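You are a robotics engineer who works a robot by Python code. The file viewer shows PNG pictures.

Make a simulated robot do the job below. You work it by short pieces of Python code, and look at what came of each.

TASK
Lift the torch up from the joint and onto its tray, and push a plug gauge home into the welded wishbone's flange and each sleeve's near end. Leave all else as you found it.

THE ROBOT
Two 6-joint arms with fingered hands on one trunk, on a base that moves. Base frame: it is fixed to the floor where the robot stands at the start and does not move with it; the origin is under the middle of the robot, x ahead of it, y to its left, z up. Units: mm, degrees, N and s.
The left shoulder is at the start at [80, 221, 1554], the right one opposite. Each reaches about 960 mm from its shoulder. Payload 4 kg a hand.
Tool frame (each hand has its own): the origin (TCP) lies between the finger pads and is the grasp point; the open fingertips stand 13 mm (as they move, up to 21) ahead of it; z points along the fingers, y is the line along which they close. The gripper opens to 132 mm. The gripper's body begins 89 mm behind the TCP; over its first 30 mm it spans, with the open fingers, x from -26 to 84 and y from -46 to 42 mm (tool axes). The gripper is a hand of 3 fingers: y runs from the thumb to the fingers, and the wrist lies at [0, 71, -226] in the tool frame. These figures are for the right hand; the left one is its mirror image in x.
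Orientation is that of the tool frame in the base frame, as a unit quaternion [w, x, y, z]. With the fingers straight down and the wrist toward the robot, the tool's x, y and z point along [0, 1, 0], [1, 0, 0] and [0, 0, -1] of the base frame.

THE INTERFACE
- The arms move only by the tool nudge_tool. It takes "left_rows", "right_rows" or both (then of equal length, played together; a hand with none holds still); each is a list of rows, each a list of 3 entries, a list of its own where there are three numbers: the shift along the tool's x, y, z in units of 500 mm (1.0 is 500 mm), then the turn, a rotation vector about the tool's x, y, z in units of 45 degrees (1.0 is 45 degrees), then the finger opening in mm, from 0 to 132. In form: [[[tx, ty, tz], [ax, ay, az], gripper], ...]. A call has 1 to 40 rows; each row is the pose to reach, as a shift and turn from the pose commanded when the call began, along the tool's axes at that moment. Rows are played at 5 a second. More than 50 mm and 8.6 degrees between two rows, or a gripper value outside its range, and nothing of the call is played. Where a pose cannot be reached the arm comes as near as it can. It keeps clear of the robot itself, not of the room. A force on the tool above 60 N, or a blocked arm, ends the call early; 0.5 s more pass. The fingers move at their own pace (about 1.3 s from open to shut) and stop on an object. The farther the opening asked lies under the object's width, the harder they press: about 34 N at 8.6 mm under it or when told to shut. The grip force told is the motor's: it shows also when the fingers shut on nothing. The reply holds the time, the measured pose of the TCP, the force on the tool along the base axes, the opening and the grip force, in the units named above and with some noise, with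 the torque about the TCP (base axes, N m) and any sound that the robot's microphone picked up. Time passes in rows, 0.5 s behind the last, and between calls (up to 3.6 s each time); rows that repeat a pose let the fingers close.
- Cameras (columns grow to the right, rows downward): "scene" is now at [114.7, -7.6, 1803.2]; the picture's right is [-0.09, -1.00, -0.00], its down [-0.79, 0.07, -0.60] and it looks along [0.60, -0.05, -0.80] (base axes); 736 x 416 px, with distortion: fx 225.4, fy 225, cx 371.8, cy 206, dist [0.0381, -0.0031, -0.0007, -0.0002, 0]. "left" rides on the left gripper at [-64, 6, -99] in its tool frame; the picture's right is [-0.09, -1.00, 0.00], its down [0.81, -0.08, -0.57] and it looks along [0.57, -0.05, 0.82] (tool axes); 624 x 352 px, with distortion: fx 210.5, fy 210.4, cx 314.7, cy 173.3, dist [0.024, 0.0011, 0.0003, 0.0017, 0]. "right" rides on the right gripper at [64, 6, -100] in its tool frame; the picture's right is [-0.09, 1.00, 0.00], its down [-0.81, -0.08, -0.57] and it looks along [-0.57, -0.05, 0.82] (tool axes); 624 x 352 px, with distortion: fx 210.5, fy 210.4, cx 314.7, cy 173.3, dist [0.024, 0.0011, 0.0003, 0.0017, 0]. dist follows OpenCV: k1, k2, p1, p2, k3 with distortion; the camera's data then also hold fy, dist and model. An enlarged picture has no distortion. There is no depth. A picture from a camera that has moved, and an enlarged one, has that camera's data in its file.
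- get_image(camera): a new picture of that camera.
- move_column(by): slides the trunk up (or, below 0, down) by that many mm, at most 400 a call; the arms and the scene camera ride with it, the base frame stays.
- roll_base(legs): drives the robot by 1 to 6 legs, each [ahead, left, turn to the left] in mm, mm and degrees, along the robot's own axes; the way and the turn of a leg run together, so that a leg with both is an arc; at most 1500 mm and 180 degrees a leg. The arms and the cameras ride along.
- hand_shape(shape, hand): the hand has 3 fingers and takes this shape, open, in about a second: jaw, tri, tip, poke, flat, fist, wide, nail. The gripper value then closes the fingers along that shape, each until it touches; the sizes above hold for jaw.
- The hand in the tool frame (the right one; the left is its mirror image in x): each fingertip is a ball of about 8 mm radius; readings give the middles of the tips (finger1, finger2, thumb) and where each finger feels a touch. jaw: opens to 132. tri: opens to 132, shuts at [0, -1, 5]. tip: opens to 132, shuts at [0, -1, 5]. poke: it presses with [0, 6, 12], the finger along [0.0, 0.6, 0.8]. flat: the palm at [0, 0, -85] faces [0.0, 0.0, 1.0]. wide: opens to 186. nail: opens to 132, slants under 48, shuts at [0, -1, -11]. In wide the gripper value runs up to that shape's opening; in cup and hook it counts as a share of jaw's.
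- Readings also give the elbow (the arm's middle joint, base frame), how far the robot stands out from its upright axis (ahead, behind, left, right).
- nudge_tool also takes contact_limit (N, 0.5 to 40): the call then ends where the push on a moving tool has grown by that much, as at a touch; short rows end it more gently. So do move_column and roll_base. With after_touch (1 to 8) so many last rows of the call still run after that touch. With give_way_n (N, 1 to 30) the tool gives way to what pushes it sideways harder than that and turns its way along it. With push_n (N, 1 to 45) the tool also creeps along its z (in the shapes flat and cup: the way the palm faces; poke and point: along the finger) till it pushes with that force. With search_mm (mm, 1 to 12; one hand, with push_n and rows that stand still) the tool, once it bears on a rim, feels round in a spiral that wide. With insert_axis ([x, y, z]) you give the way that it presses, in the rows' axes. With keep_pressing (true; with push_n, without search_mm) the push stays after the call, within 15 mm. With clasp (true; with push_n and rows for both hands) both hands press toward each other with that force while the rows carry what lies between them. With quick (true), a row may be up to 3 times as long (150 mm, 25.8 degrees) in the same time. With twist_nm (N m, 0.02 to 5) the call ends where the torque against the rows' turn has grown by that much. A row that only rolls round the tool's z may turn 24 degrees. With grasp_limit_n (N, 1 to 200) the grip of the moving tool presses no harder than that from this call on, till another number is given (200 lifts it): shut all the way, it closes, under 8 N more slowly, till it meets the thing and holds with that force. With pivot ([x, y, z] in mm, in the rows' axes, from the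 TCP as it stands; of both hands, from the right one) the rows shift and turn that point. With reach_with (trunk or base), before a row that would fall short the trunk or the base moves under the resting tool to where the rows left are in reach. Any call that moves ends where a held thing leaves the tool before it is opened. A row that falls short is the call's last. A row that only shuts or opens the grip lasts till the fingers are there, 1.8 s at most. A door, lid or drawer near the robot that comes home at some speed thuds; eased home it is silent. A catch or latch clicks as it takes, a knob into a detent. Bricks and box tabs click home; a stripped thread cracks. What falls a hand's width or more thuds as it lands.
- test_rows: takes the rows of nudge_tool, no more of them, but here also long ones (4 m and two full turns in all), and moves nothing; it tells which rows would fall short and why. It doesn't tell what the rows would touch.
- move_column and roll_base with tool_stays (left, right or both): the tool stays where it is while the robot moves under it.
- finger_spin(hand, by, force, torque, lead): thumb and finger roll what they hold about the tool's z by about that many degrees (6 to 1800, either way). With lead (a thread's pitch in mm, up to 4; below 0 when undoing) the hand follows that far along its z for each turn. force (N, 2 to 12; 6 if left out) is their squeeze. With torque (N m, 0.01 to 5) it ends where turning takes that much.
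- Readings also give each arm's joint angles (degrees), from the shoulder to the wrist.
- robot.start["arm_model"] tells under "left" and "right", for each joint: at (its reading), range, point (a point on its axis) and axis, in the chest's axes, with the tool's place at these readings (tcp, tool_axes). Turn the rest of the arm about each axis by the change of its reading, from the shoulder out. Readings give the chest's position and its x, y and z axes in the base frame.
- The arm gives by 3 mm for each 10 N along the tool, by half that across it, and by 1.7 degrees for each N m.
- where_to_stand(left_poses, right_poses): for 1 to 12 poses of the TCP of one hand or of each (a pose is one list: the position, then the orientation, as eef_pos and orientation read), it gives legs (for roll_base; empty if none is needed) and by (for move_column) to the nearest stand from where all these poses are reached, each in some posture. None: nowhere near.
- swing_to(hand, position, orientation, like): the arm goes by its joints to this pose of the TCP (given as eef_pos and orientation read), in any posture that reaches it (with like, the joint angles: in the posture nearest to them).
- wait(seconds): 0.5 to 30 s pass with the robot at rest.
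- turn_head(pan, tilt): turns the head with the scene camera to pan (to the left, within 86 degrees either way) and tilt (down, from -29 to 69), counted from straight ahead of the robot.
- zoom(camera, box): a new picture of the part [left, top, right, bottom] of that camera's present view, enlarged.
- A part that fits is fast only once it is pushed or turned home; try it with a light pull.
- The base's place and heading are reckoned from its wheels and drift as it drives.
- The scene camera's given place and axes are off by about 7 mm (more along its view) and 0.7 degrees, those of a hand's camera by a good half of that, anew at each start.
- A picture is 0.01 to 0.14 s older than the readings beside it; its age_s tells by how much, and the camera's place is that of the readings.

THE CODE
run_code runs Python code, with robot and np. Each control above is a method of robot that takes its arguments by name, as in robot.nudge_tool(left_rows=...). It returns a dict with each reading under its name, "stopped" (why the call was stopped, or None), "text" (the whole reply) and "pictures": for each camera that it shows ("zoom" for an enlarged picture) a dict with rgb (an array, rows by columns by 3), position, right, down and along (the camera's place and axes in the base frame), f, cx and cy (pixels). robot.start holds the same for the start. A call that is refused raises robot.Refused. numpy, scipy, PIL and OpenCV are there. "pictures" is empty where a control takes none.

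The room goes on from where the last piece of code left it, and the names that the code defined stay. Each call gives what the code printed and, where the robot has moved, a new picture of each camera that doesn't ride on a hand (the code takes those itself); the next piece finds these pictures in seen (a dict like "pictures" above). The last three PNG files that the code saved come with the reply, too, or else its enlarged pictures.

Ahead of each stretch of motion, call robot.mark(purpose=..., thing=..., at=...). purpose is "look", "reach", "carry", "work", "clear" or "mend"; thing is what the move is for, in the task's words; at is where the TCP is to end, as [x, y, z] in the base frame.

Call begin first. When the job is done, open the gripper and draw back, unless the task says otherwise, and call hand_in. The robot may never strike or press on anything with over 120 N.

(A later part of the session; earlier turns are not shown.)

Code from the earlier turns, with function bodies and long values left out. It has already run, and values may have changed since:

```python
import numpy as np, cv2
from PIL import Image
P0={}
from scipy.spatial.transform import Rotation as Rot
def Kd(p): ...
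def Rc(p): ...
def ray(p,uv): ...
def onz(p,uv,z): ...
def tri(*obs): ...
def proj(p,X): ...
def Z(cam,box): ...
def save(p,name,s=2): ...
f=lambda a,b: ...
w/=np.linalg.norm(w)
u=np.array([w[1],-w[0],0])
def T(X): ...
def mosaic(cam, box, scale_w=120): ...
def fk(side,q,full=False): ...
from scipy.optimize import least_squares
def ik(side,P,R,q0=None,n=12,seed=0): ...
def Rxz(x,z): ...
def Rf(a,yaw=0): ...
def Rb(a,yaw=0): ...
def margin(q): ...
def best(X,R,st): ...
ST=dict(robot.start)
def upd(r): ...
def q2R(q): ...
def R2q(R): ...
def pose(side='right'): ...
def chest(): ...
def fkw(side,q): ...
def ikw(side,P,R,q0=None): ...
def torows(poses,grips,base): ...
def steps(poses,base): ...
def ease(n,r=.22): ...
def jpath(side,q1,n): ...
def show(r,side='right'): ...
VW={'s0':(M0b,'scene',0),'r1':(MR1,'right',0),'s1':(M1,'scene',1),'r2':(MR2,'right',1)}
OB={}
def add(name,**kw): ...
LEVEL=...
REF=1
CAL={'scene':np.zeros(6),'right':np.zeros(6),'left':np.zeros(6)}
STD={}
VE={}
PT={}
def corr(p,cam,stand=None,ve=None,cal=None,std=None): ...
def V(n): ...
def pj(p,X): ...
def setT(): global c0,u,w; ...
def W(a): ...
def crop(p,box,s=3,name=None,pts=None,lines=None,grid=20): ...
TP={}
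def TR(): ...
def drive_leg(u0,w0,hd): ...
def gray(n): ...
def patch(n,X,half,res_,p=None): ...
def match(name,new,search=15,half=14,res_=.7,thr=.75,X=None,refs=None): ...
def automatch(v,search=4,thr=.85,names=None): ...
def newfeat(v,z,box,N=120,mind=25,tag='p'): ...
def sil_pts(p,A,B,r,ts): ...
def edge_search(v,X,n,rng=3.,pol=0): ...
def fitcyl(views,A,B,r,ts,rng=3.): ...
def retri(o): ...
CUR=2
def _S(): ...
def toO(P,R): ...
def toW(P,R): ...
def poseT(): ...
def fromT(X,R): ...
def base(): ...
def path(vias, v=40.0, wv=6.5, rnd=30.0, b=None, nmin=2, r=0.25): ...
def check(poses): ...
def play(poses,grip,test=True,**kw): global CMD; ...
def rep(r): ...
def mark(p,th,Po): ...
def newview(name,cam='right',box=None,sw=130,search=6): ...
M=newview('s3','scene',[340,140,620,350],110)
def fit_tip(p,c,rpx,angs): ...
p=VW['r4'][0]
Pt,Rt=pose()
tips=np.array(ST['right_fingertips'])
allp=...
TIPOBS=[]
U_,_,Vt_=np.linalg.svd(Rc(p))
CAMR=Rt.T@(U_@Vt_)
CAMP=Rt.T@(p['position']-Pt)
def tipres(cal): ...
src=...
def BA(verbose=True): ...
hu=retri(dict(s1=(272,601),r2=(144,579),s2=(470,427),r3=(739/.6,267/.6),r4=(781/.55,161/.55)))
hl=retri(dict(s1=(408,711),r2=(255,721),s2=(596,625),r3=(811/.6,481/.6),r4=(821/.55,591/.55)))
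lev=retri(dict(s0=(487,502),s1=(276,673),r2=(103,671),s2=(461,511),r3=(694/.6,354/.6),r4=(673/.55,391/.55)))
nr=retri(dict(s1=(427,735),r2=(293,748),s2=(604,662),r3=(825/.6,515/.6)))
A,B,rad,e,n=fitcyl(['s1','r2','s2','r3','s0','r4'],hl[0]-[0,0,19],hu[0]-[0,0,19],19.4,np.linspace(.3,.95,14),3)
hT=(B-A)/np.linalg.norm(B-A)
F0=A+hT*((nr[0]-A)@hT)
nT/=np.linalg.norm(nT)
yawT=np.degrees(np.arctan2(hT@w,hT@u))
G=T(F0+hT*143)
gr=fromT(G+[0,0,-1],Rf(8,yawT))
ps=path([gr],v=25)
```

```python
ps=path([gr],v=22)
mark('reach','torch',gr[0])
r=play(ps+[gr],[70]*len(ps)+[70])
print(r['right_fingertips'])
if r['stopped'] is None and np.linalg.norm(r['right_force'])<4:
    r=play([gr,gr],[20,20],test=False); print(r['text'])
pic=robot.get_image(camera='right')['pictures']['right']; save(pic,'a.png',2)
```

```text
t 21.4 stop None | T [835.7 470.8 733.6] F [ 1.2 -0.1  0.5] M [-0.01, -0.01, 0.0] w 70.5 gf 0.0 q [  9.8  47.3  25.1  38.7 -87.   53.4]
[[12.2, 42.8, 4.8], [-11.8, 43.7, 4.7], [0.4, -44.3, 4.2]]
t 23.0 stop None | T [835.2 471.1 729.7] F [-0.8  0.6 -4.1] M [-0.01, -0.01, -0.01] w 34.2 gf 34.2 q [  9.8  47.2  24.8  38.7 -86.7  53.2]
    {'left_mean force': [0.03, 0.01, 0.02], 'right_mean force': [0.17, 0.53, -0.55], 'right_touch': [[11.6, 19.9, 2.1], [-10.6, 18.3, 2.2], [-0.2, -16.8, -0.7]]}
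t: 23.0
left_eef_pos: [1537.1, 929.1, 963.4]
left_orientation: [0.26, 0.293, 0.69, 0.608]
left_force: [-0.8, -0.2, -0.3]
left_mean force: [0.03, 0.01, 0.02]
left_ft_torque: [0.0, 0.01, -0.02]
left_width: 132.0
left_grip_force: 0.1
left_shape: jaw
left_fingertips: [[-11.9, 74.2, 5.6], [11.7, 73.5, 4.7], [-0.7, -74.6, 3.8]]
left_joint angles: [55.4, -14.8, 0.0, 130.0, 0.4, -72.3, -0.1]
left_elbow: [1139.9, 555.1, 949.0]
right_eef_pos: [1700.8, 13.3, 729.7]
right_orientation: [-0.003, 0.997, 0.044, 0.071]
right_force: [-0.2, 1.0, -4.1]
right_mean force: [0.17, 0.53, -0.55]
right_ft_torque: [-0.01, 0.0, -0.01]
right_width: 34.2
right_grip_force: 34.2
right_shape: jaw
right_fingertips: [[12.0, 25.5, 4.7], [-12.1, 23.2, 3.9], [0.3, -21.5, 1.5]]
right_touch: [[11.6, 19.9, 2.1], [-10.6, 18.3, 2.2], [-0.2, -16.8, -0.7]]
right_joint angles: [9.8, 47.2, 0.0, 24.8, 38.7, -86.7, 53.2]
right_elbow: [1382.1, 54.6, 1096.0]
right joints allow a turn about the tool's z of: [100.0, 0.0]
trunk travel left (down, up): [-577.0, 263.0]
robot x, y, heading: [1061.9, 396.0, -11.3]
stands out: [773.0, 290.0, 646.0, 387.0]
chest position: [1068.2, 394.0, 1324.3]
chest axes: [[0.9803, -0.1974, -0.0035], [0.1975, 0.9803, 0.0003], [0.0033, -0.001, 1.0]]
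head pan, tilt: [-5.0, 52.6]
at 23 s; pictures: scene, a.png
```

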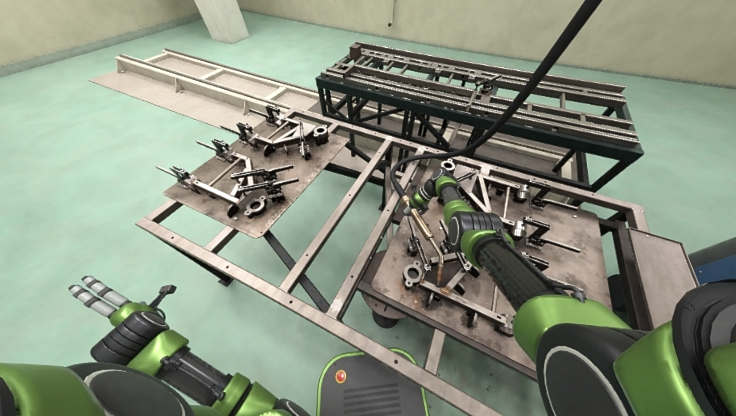

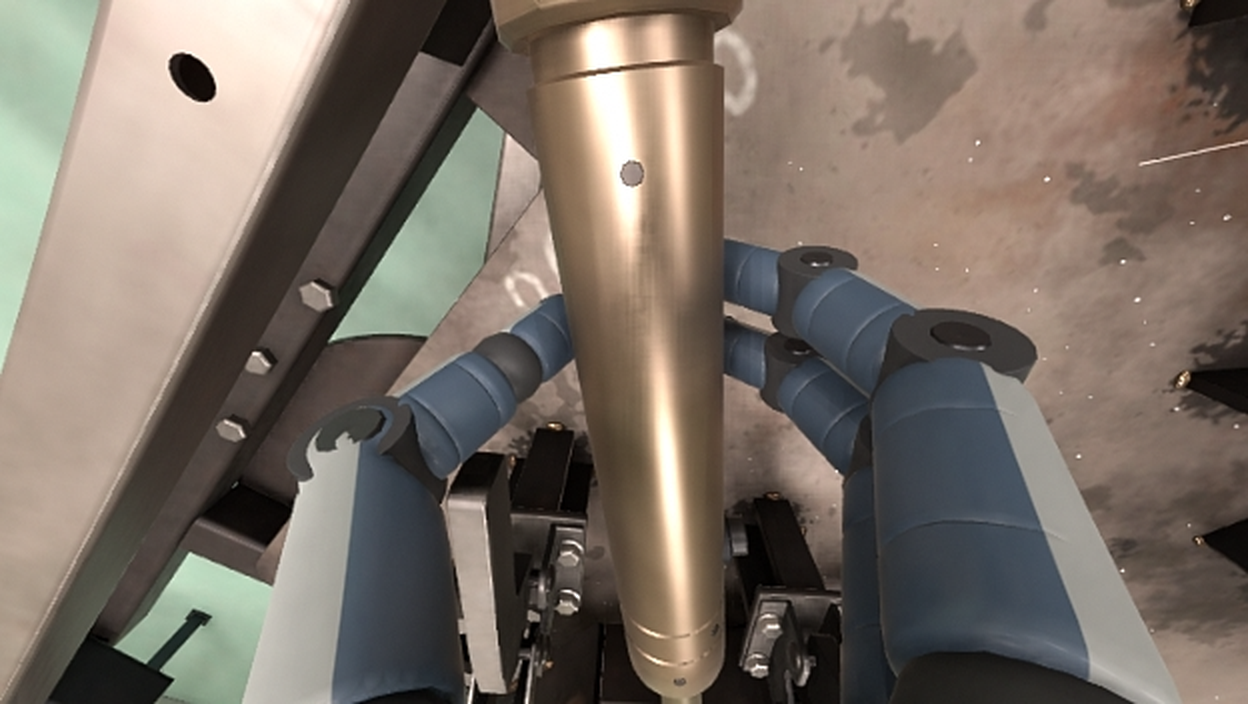

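```python
Zg0=Z('right',[200,0,450,352]); GP0=pose()
CMD=gr
up=(gr[0]+[0,0,45],gr[1]); ps=path([up],v=12)
mark('carry','torch',up[0])
r=play(ps+[up],20)
pic=robot.get_image(camera='right')['pictures']['right']; save(pic,'a.png',2); print(r['right_fingertips'])
z=Z('scene',[370,150,490,300]); save(z,'b.png',1.5)
```

```text
t 24.6 stop None | T [836.5 470.7 779.5] F [ -1.1  -0.  -12.5] M [-0.01, 0.14, -0.07] w 32.0 gf 33.8 q [  9.8  41.7  43.9  39.1 -97.4  62. ]
    {'right_touch': [[12.1, 20.8, 3.5], [-10.6, 17.2, 1.5], [1.2, -16.5, -0.4]]}
[[12.0, 25.5, 4.7], [-12.4, 22.0, 4.7], [0.2, -21.1, 1.5]]
at 25 s; pictures: scene, a.png, b.png
```

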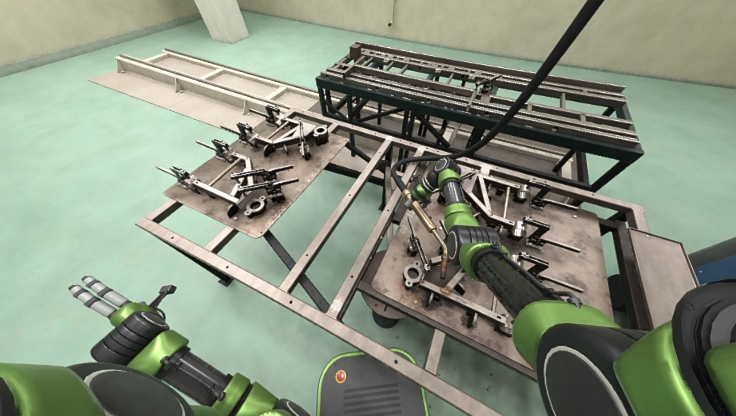

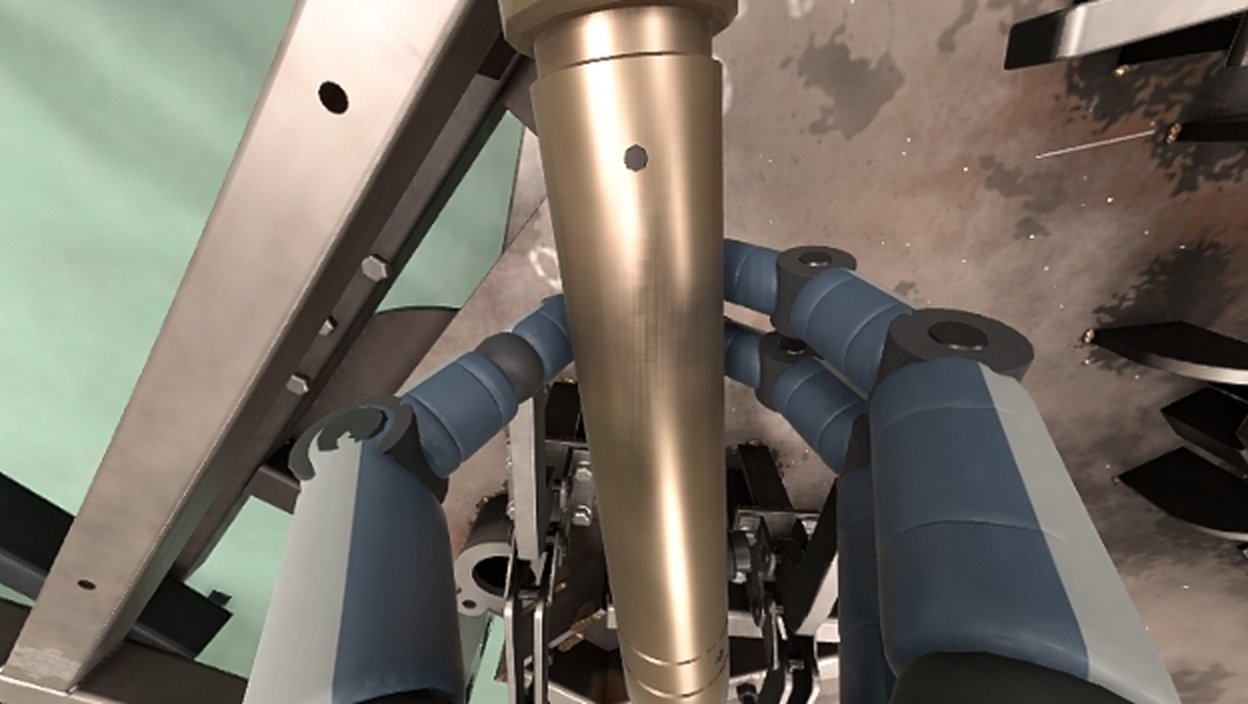

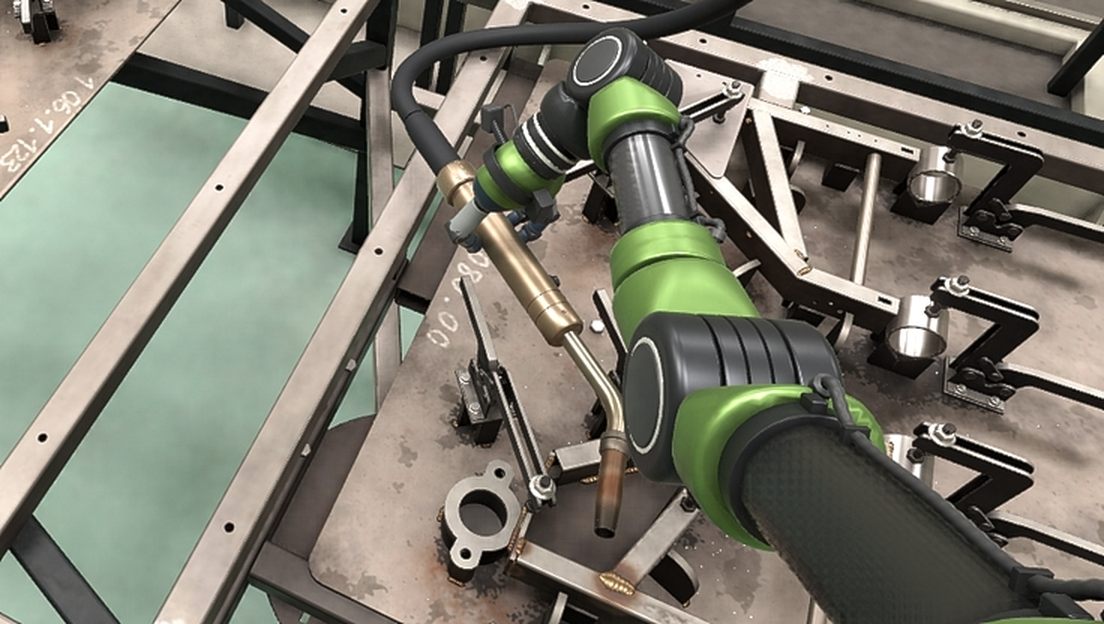

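```python
print('far clamp',T(retri(dict(s1=(557,291),r2=(547,171),s2=(895,203)))[0]),'clamp2',T(PT['clamp2']),'clampB',T(PT['clampB']))
for k in ['trayNL','trayNR','trayFL','trayFR']:
    TP[k]=retri({'trayNL':dict(s0=(1008,1019),r1=(750,527),s1=(1408,934),r2=(1534,1072)),'trayNR':dict(s0=(1175,1108),r1=(953,644),s1=(1629,917),r2=(1883,1054)),'trayFL':dict(s0=(1295,645),r1=(1203,44),s1=(1231,298),r2=(1442,155)),'trayFR':dict(s0=(1442,700),r1=(1393,104),s1=(1394,290),r2=(1668,132))}[k])[0]; print(k,T(TP[k]))
xb=np.r_[ST['robot x, y, heading'][:2],0]; print('base',T(toW(xb,np.eye(3))[0]))
print('leg foot',[T(onz(V('s0'),a,3)) for a in [(805,1537),(861,1578),(838,1490)]])
stA=(113,322,31,1325)
for X,R in [((835,471,860),Rf(8,47.5)),((835,471,890),Rf(8,47.5)),((825,440,890),Rf(8,25)),((825,420,900),Rf(8,7)),((835,350,900),Rf(8,7)),((800,300,900),Rf(8,7))]:
    print(X,best(np.array(X),R,stA))
for st in [(113,-100,31,1325),(130,-110,31,1325),(135,-110,31,1300),(140,-120,31,1325)]:
    print(st,[best(np.array(X),Rf(a,7),st) for X,a in [((860,-457,737),8),((860,-457,737),11),((860,-457,880),8),((850,-200,890),8)]])
```

```text
far clamp [1172.6  283.5  790.6] clamp2 [799.1  26.8 792.7] clampB [659.7 210.7 785.2]
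trayNL [ 509.3 -371.1  726.1]
trayNR [ 506.7 -536.4  730.4]
trayFL [1167.2 -371.2  728.4]
trayFR [1162.5 -536.   732.5]
base [105.5 322.2   0. ]
leg foot [array([ 247.5, -393.4,    3. ]), array([ 246.9, -472.5,    3. ]), array([ 319. , -393.8,    3. ])]
(835, 471, 860) (np.float64(6.85181205209814), [9, 40, 60, 41, -108, 72])
(835, 471, 890) (np.float64(3.452507943565081), [9, 40, 64, 42, -112, 75])
(825, 440, 890) (np.float64(11.803893146739767), [12, 32, 79, 42, -103, 94])
(825, 420, 900) (np.float64(18.684187209781967), [12, 28, 87, -142, 96, -71])
(835, 350, 900) (np.float64(13.760017501111975), [20, 27, 89, -140, 101, -75])
(800, 300, 900) (np.float64(8.197382255158828), [25, 21, 99, -138, 107, -76])
(113, -100, 31, 1325) [(np.float64(14.733011829014472), [59, 45, 30, -144, 94, -131]), (np.float64(20.22973380574939), [59, 41, 36, -142, 95, -132]), (np.float64(-5.503285184067435), [59, 40, 63, -139, 115, -113]), (np.float64(6.760077328949038), [34, 27, 87, -137, 108, -87])]
(130, -110, 31, 1325) [(np.float64(16.395090826969025), [59, 38, 43, -144, 99, -128]), (np.float64(16.564491466456815), [59, 35, 47, -142, 98, -129]), (np.float64(-14.007314945055109), [58, 35, 70, -138, 115, -110]), (np.float64(6.259265184002942), [33, 24, 91, -137, 109, -85])]
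(135, -110, 31, 1300) [(np.float64(11.271537576663576), [59, 35, 51, -143, 104, -124]), (np.float64(11.818617446017328), [59, 33, 55, -141, 103, -126]), (np.float64(-27.2563277224009), [59, 34, 76, -137, 115, -107]), (np.float64(3.324590374618623), [33, 25, 94, -136, 112, -82])]
(140, -120, 31, 1325) [(np.float64(14.471150690428587), [58, 34, 49, -143, 101, -126]), (np.float64(14.952399655475261), [59, 32, 52, -142, 100, -127]), (np.float64(-17.89167162717388), [58, 32, 75, -138, 115, -109]), (np.float64(6.3185561094862805), [32, 23, 93, -137, 109, -83])]
at 25 s; pictures: none, as the robot has not moved
```

```python
v1=fromT(np.array([835,471,850.]),Rf(8,47.5)); v2=fromT(np.array([825,425,895.]),Rf(8,15))
ps=path([v1,v2],v=22,wv=4.5,rnd=25); check(ps)
mark('carry','torch',v2[0])
r=play(ps,20); print(r['right_fingertips'])
pic=robot.get_image(camera='right')['pictures']['right']; save(pic,'a.png',1.5)
z=Z('scene',[380,0,660,300]); save(z,'b.png',1.8)
```

```text
rows 13 steps [20.2  4.5] ik err 0.0 min margin 9 [  10.    39.7   59.2   41.1 -106.    72.6] last [ 12.7  30.2  82.8  40.1 -99.5 102.2]
t 27.8 stop None | T [826.  424.1 896. ] F [ -2.3   3.2 -12.3] M [-0.09, -0.02, 0.08] w 14.8 gf 0.7 q [ 12.9  29.7  84.1  40.3 -99.7 102.6]
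    {'right_touch': [[11.1, 12.4, 4.4], [-10.5, 18.9, -5.3], [2.9, -20.6, -1.5]]}
[[12.6, 18.7, 6.7], [-12.3, 17.3, 5.1], [0.1, -22.4, 6.5]]
at 28 s; pictures: scene, a.png, b.png
```

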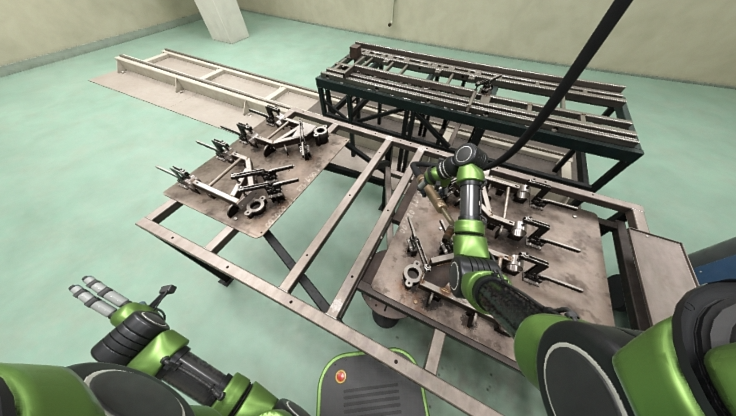

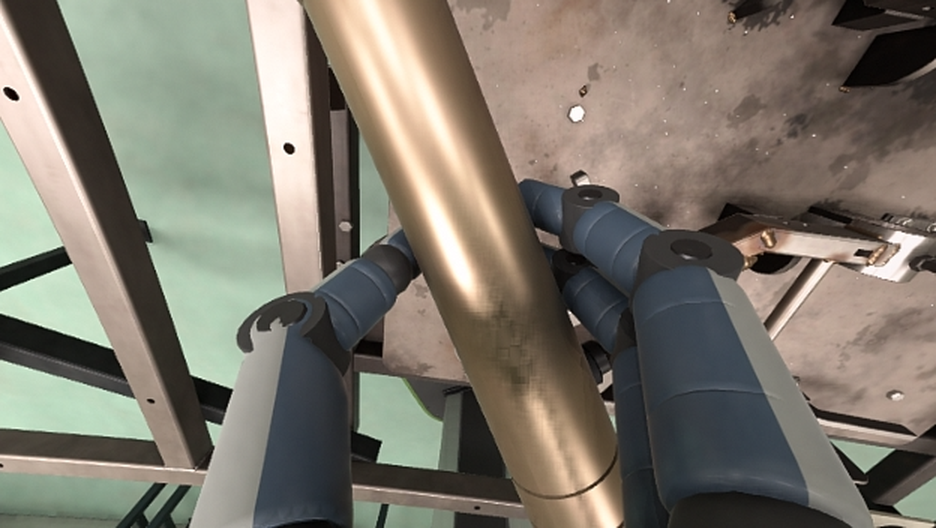

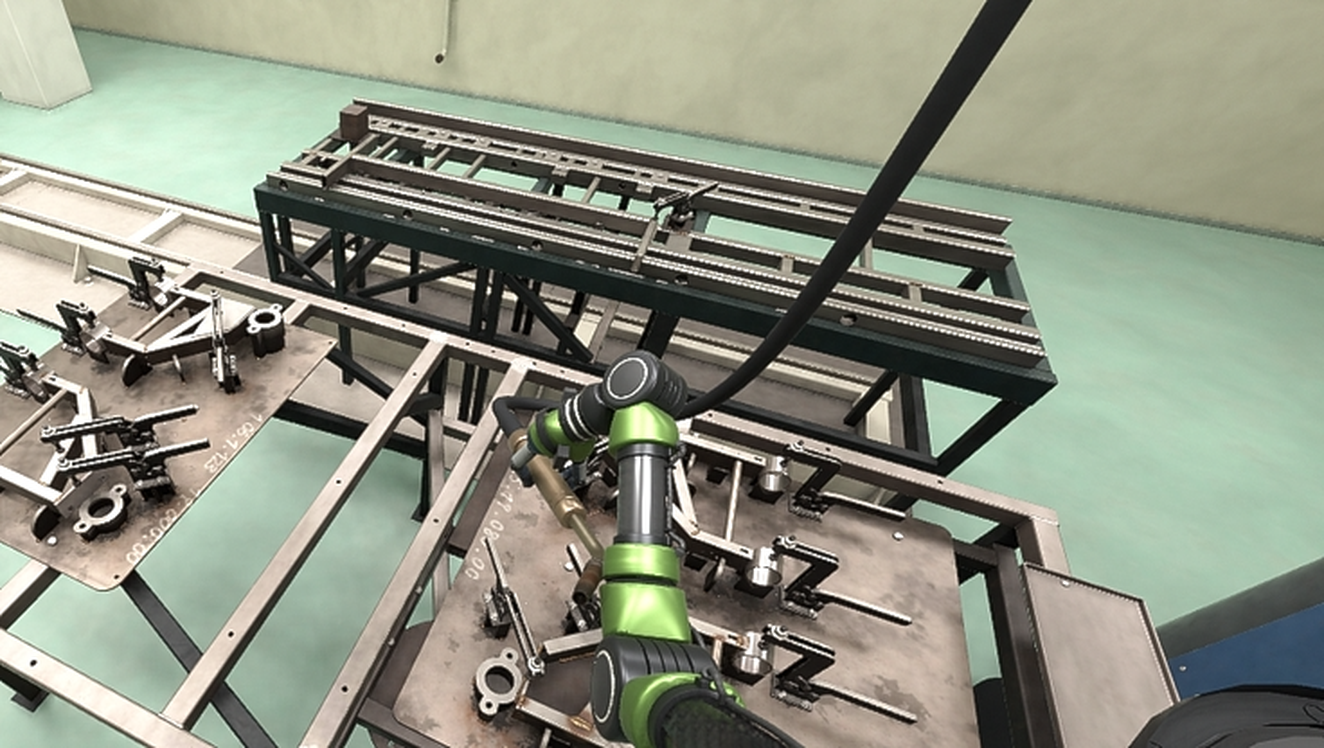

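```python
Mh=mosaic('right',[0,0,624,352],200); save(Mh,'a.png',.8); print(Mh['rgb'].shape)
Ms=mosaic('scene',[385,130,520,290],80); Image.fromarray(Ms['rgb']).save('b.png')
Lh=robot.get_image(camera='left')['pictures']['left']; save(Lh,'c.png',1.5)
```

```text
(1045, 1849, 3)
at 28 s; pictures: a.png, b.png, c.png
```

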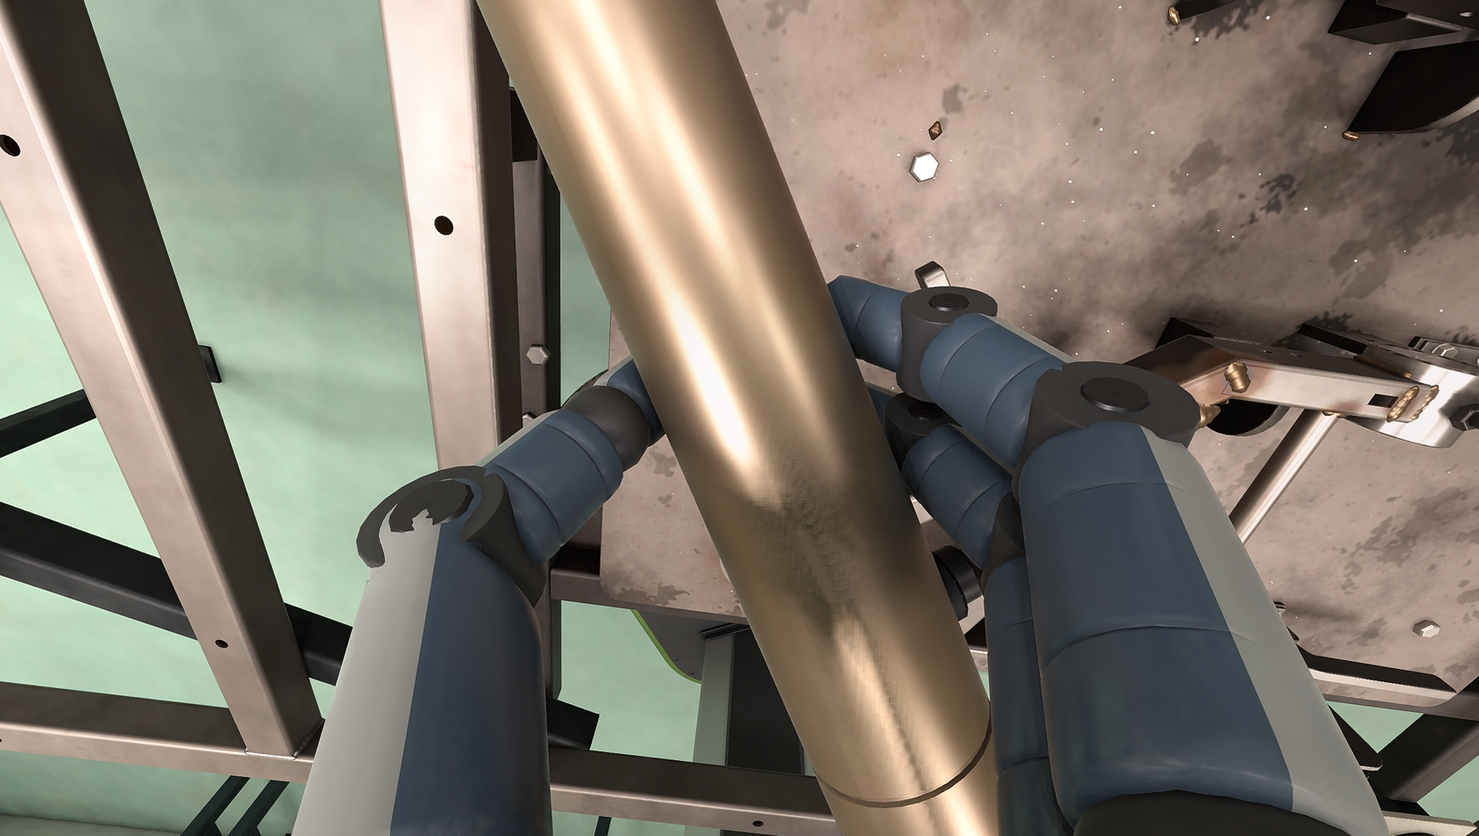

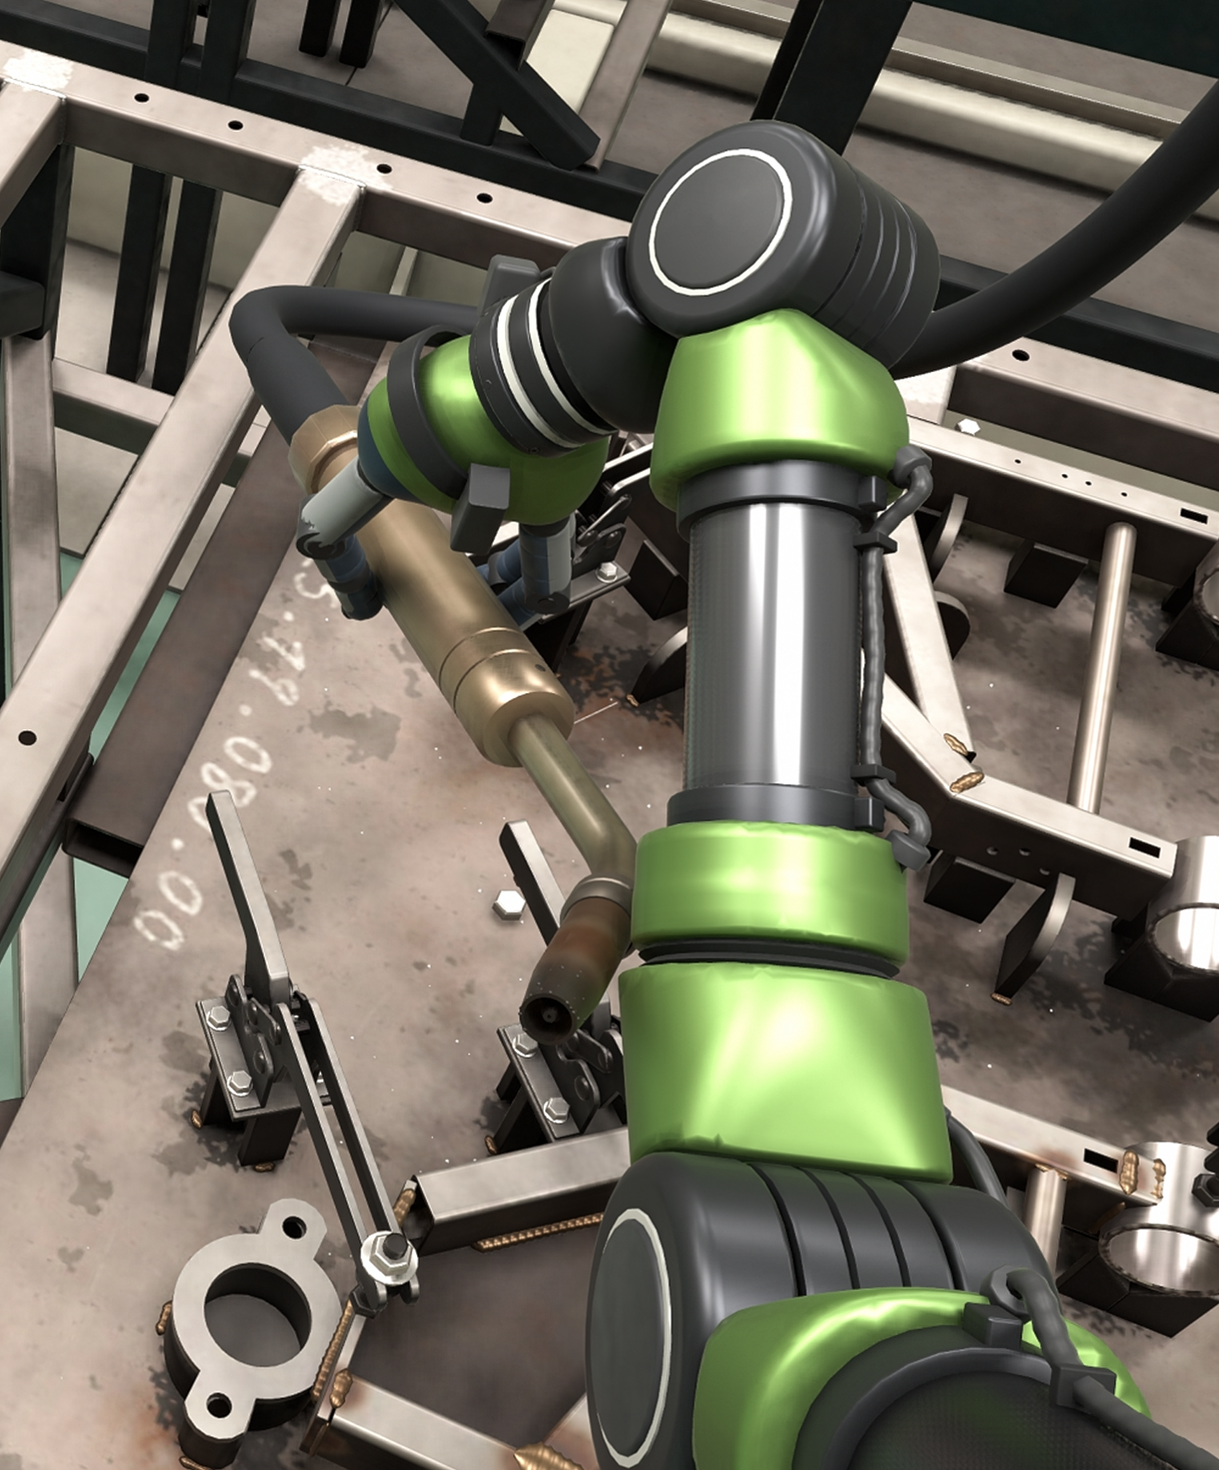

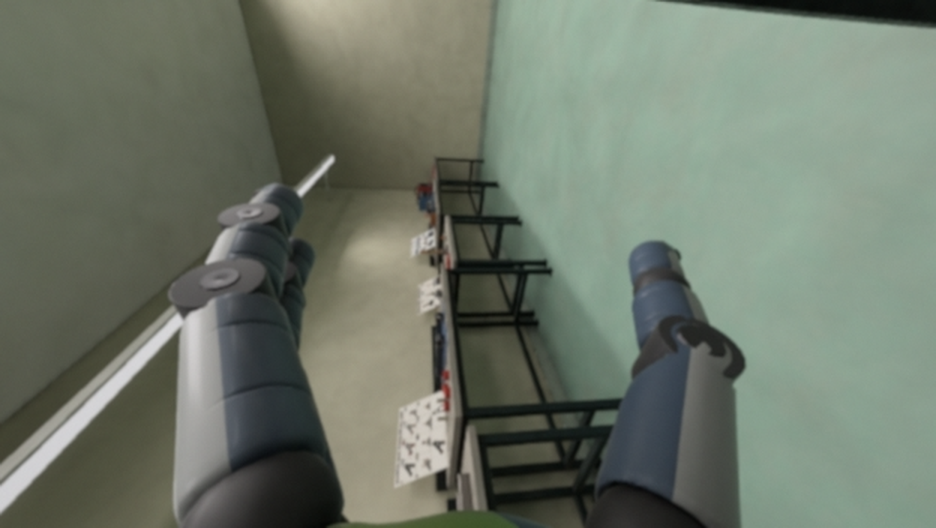

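```python
def axis_from_edges(p,l1,l2,r):
    o=p['position']; ns=[]
    for l in (l1,l2):
        a=ray(p,l[0])[1];b=ray(p,l[1])[1]; n=np.cross(a,b); ns.append(n/np.linalg.norm(n))
    mid=ray(p,(np.array(l1[0])+l1[1]+l2[0]+l2[1])/4)[1]; ns=[n*np.sign(n@mid) for n in ns]
    d=np.cross(ns[0],ns[1]); d/=np.linalg.norm(d)
    return o+np.linalg.solve(np.array([ns[0],ns[1],d]),[r,r,0]),d
ph=corr(Mh,'right',CUR); psn=corr(Ms,'scene',CUR); k=1/.8
C,d=axis_from_edges(ph,[(478*k,0),(838*k,836*k)],[(716*k,0),(990*k,705*k)],19.43)
Pw,Rw=toW(*pose()); d*=np.sign(d@Rw[:,0])
C=C+d*((Pw-C)@d); print('axis pt in tool',Rw.T@(C-Pw),'dir in tool',np.round(Rw.T@d,3).tolist(),'dir T',np.round(TR().T@d,3).tolist(),'yaw',np.degrees(np.arctan2(d@w,d@u)),'pitch',np.degrees(np.arcsin(d[2])))
def along(p,uv,C,d):
    o,v=ray(p,uv); A=np.array([d,-v]).T; t=np.linalg.lstsq(A,o-C,rcond=None)[0]; return t[0],np.linalg.norm(C+d*t[0]-o-v*t[1])
print('neckroot',along(psn,(527,735),C,d),'rear ring',along(psn,(330,450),C,d),'knob',along(ph,(958*k,578*k),C,d),'boot',along(psn,(265,352),C,d))
t0_=along(psn,(527,735),C,d)[0]; o,v=ray(psn,(548,1017)); s_=((C+d*(t0_-180)-o)@d)/(v@d); N=o+v*s_; print('nozzle',T(N),np.linalg.norm(np.cross(N-C,d)),'boot end',T(C+d*(t0_+327)))
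print('elbow',T(toW(np.array(ST['right_elbow']),np.eye(3))[0]),[T(toW(a,np.eye(3))[0]) for a in fkw('right',ST['right_joint angles'])[2][4:6]])
```

```text
axis pt in tool [ 4.6 -1.9 -9.8] dir in tool [0.84, -0.301, 0.45] dir T [0.789, 0.52, -0.328] yaw 33.410937355221705 pitch -19.15535303960615
neckroot (np.float64(-118.28825412896208), np.float64(2.082796551062469)) rear ring (np.float64(121.26615653711193), np.float64(2.1400221099154395)) knob (np.float64(-46.50397601760499), np.float64(22.45882893679003)) boot (np.float64(232.81421400719822), np.float64(1.0382282753588112))
nozzle [ 561.9  337.2 1032.7] 78.1158839760706 boot end [993.2 535.3 837.9]
elbow [ 497.5  242.8 1014.6] [array([ 606.8,  279.2, 1027. ]), array([ 809.1,  345.6, 1120.7])]
at 28 s; pictures: none, as the robot has not moved
```

```python
def toolcam(p):
    e=CAL['right']; q=dict(p); R=CAMR@Rot.from_rotvec(np.radians(e[:3])).as_matrix(); q.update(position=CAMP+CAMR@e[3:],right=R[:,0],down=R[:,1],along=R[:,2]); return q
def onx(p,uv,x): o,v=ray(toolcam(p),uv); return o+v*(x-o[0])/v[0]
print('now  f1 dip',onx(Mh,(948*k,302*k),21.5),'pip',onx(Mh,(1115*k,392*k),23),'thumb dip',onx(Mh,(607*k,428*k),2),'pip',onx(Mh,(432*k,508*k),12))
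p=VW['r4'][0]; k4=1/.55
print('w72  f1 dip',onx(p,(1137*k4,315*k4),21.5),'pip',onx(p,(1322*k4,433*k4),23),'thumb dip',onx(p,(537*k4,465*k4),2),'pip',onx(p,(335*k4,570*k4),12))
print('grip f1 dip',onx(P0['right'],(816/2,258/2),21.5),'pip',onx(P0['right'],(961/2,336/2),23),'thumb dip',onx(P0['right'],(505/2,365/2),2),'pip',onx(P0['right'],(348/2,428/2),12))
print('w132 f1 dip',onx(P0['right'],(980/2,258/2),21.5),'pip',onx(P0['right'],(1052/2,350/2),23))
```

```text
now  f1 dip [ 21.5  33.2 -13.3] pip [ 23.   43.1 -45.2] thumb dip [  2.  -30.6 -14.9] pip [ 12.  -46.2 -45. ]
w72  f1 dip [ 21.5  53.5 -17.1] pip [ 23.  55. -51.] thumb dip [  2.  -49.  -17.4] pip [ 12.  -59.3 -50.2]
grip f1 dip [ 21.5  39.  -14.3] pip [ 23.   47.2 -47.3] thumb dip [  2.  -32.8 -17.1] pip [ 12.  -50.8 -45.8]
w132 f1 dip [ 21.5  66.7 -21.1] pip [ 23.   55.5 -51.8]
at 28 s; pictures: none, as the robot has not moved
```

```python
mark('mend','torch',CMD[0])
r=play([CMD,CMD],[0,0],test=False); print(r['right_fingertips'])
Mh=mosaic('right',[0,0,624,352],200); save(Mh,'a.png',.8)
Ms=mosaic('scene',[385,130,520,290],80); save(Ms,'b.png',.7)
```

```text
t 29.1 stop None | T [826.8 424.3 894.2] F [ -1.    2.7 -13.7] M [0.03, 0.11, 0.4] w 9.0 gf 33.9 q [  13.    30.1   83.4   40.6 -100.2  102.1]
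    {'left_mean force': [0.14, 0.17, 0.05], 'right_mean force': [0.7, 3.27, -13.09], 'right_touch': [[11.7, 5.2, -4.6], [-11.1, 24.1, -28.2], [0.3, -6.9, -9.7]]}
[[12.1, 3.9, 1.9], [-12.6, 1.9, 0.2], [0.4, -3.9, -0.6]]
at 29 s; pictures: scene, a.png, b.png
```

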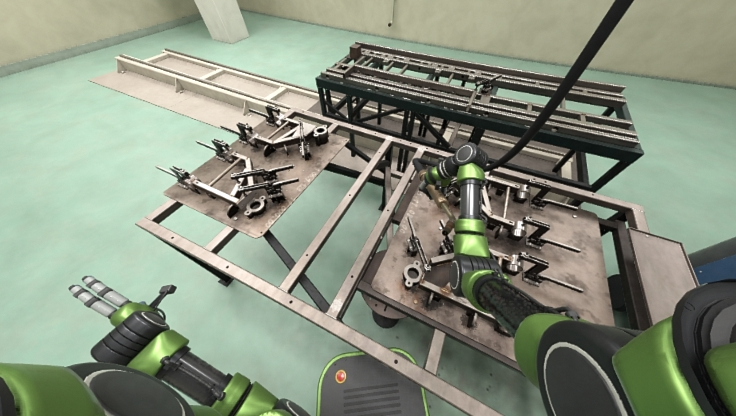

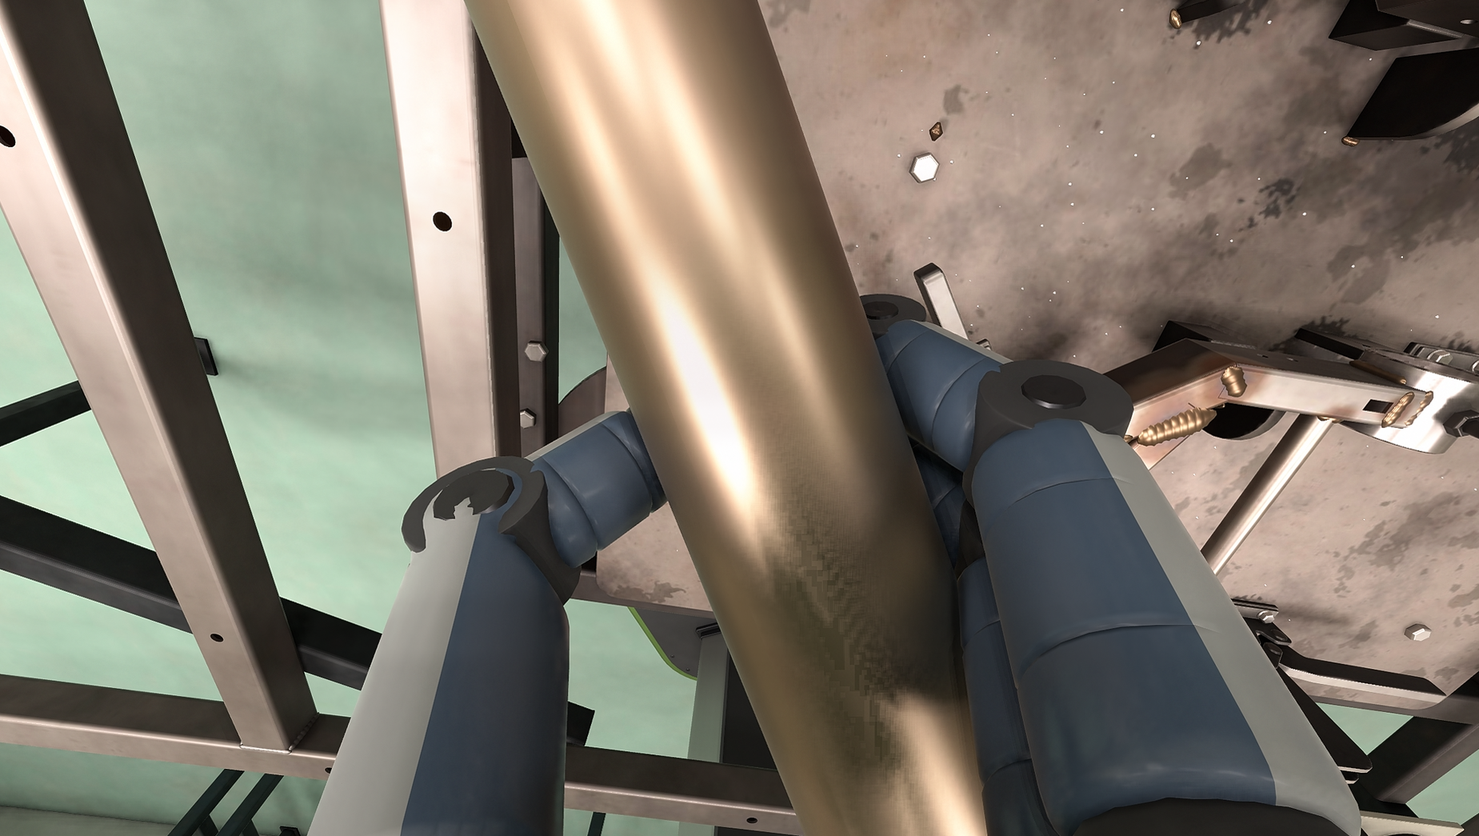

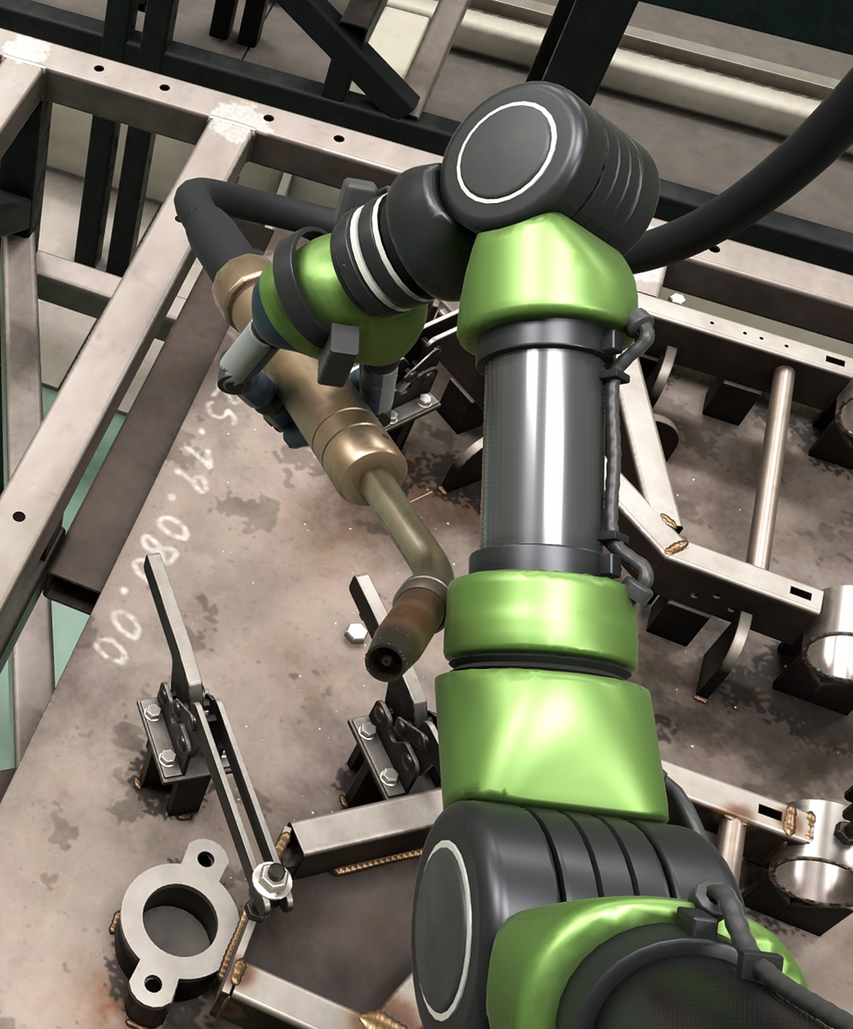

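```python
def torchpose(Mh,l1,l2,k=1/.8):
    ph=corr(Mh,'right',CUR); C,d=axis_from_edges(ph,np.array(l1)*k,np.array(l2)*k,19.43)
    Pw,Rw=toW(*pose()); d*=np.sign(d@Rw[:,0]); C=C+d*((Pw-C)@d)
    print('axis pt in tool',Rw.T@(C-Pw),'dir in tool',np.round(Rw.T@d,3).tolist(),'T',T(C),'yaw %.1f pitch %.1f'%(np.degrees(np.arctan2(d@w,d@u)),np.degrees(np.arcsin(d[2]))))
    return C,d
C,d=torchpose(Mh,[(466,0),(803,836)],[(757,0),(920,440)])
psn=corr(Ms,'scene',CUR); k7=1/.7
t0_=along(psn,(372*k7,480*k7),C,d); print(t0_); t0_=t0_[0]
o,v=ray(psn,(385*k7,661*k7)); N=o+v*((C+d*(t0_-180)-o)@d)/(v@d); print('nozzle',T(N),np.linalg.norm(np.cross(N-C,d)),'boot end',T(C+d*(t0_+327)))
Mw=mosaic('scene',[395,0,660,200],110); Image.fromarray(Mw['rgb']).save('a.png'); print(Mw['f'])
```

```text
axis pt in tool [ 17.4   1.4 -28.7] dir in tool [0.826, -0.284, 0.486] T [840.  426.4 925. ] yaw 33.3 pitch -21.6
(np.float64(-118.56805586211087), np.float64(10.239198217821611))
nozzle [ 571.   344.8 1054.9] 82.17397060871828 boot end [1002.1  532.7  848.3]
1524.25
at 29 s; pictures: a.png
```

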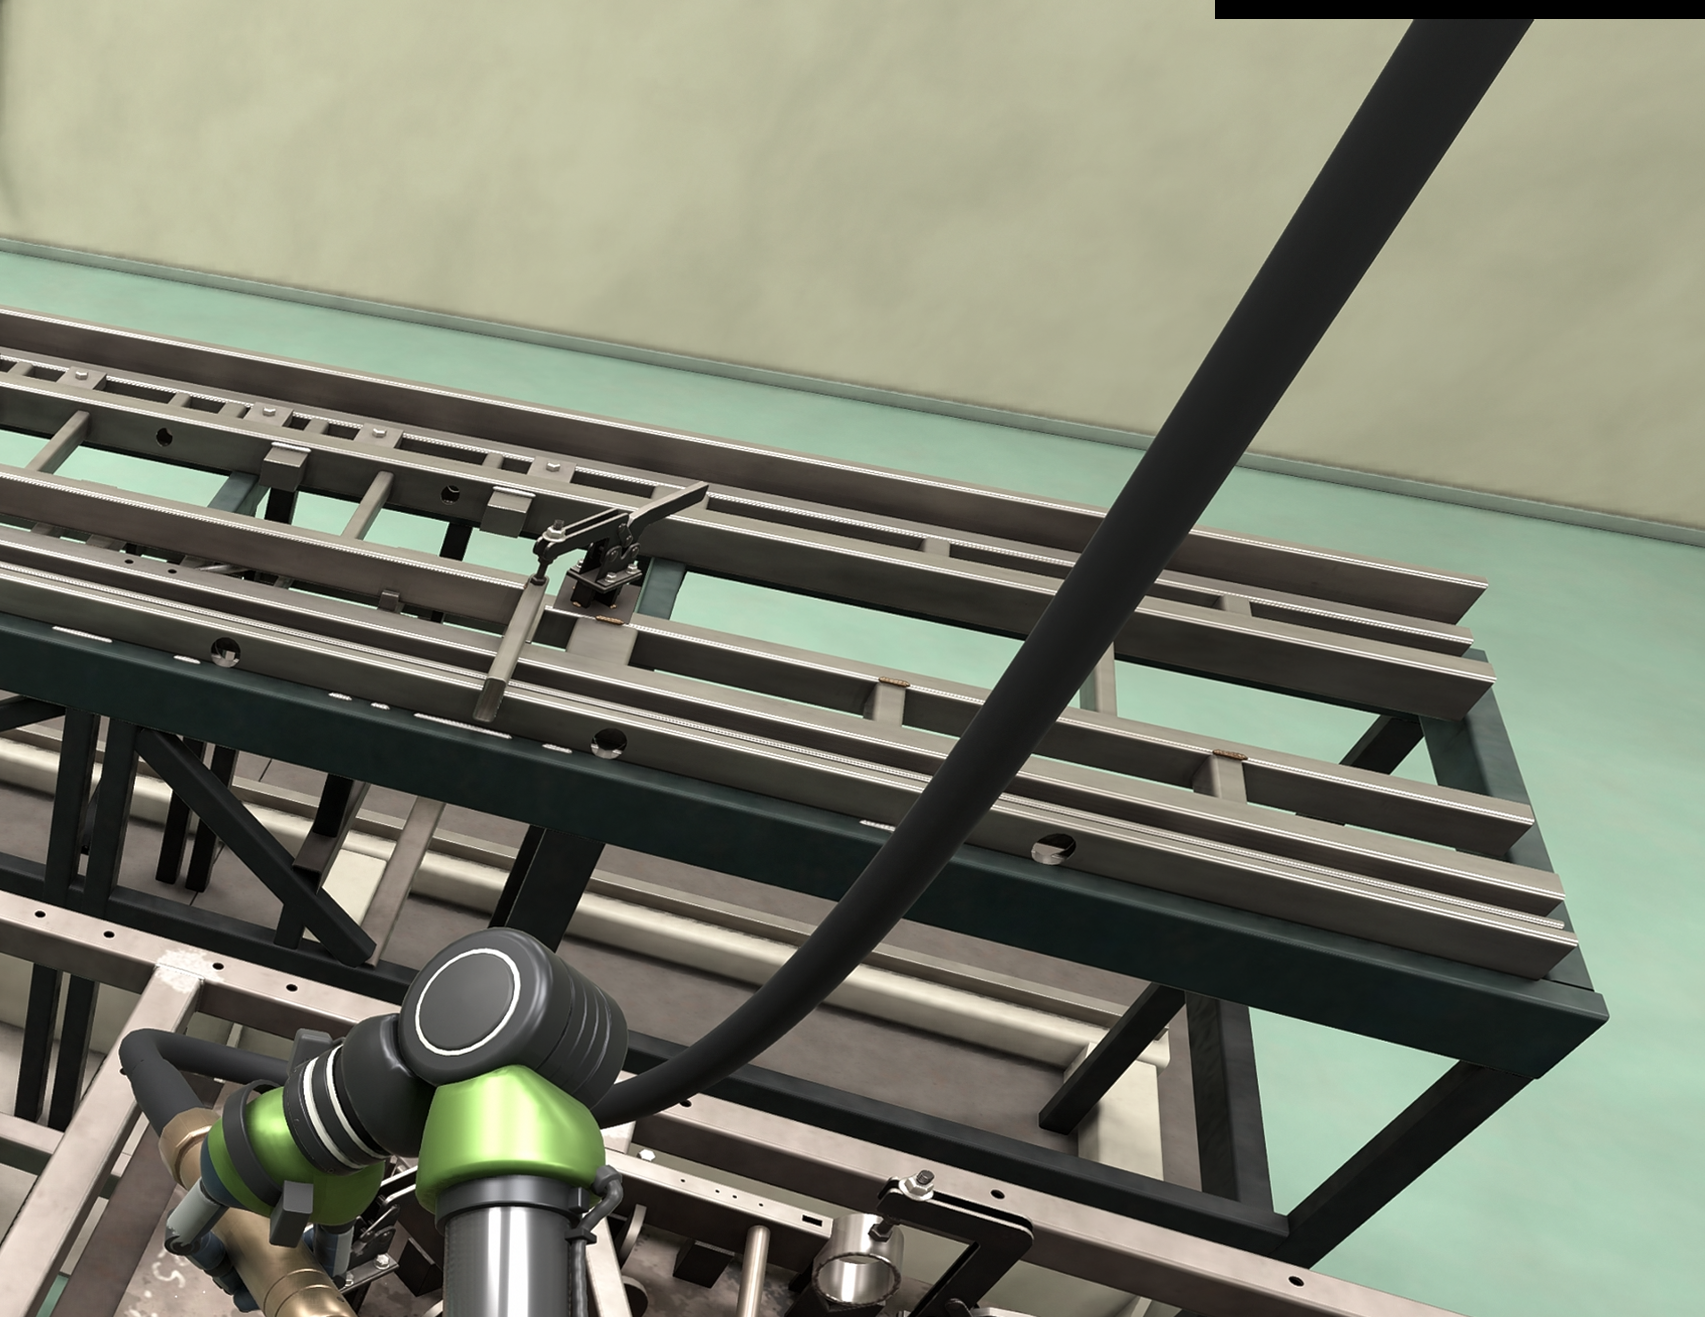

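```python
mark('carry','torch',pose()[0]+[0,0,170])
r=upd(robot.move_column(by=170)); CMD=None; rep(r); print(r['right_fingertips'])
pic=robot.get_image(camera='right')['pictures']['right']; save(pic,'a.png',1.5)
Mw=mosaic('scene',[385,100,620,310],110); save(Mw,'b.png',.8)
```

```text
t 32.0 stop None | T [ 827.1  424.7 1063.8] F [  0.6   0.5 -13.1] M [-0.16, 0.41, 0.26] w 1.5 gf 34.1 q [  13.    30.3   83.2   40.6 -100.4  102.5]
    {'right_touch': [None, [-14.5, 25.4, -69.1], [4.9, -14.9, -20.9]]}
[[11.9, 0.9, 1.9], [-11.9, -0.9, -0.3], [-0.4, -3.7, 0.2]]
at 32 s; pictures: scene, a.png, b.png
```

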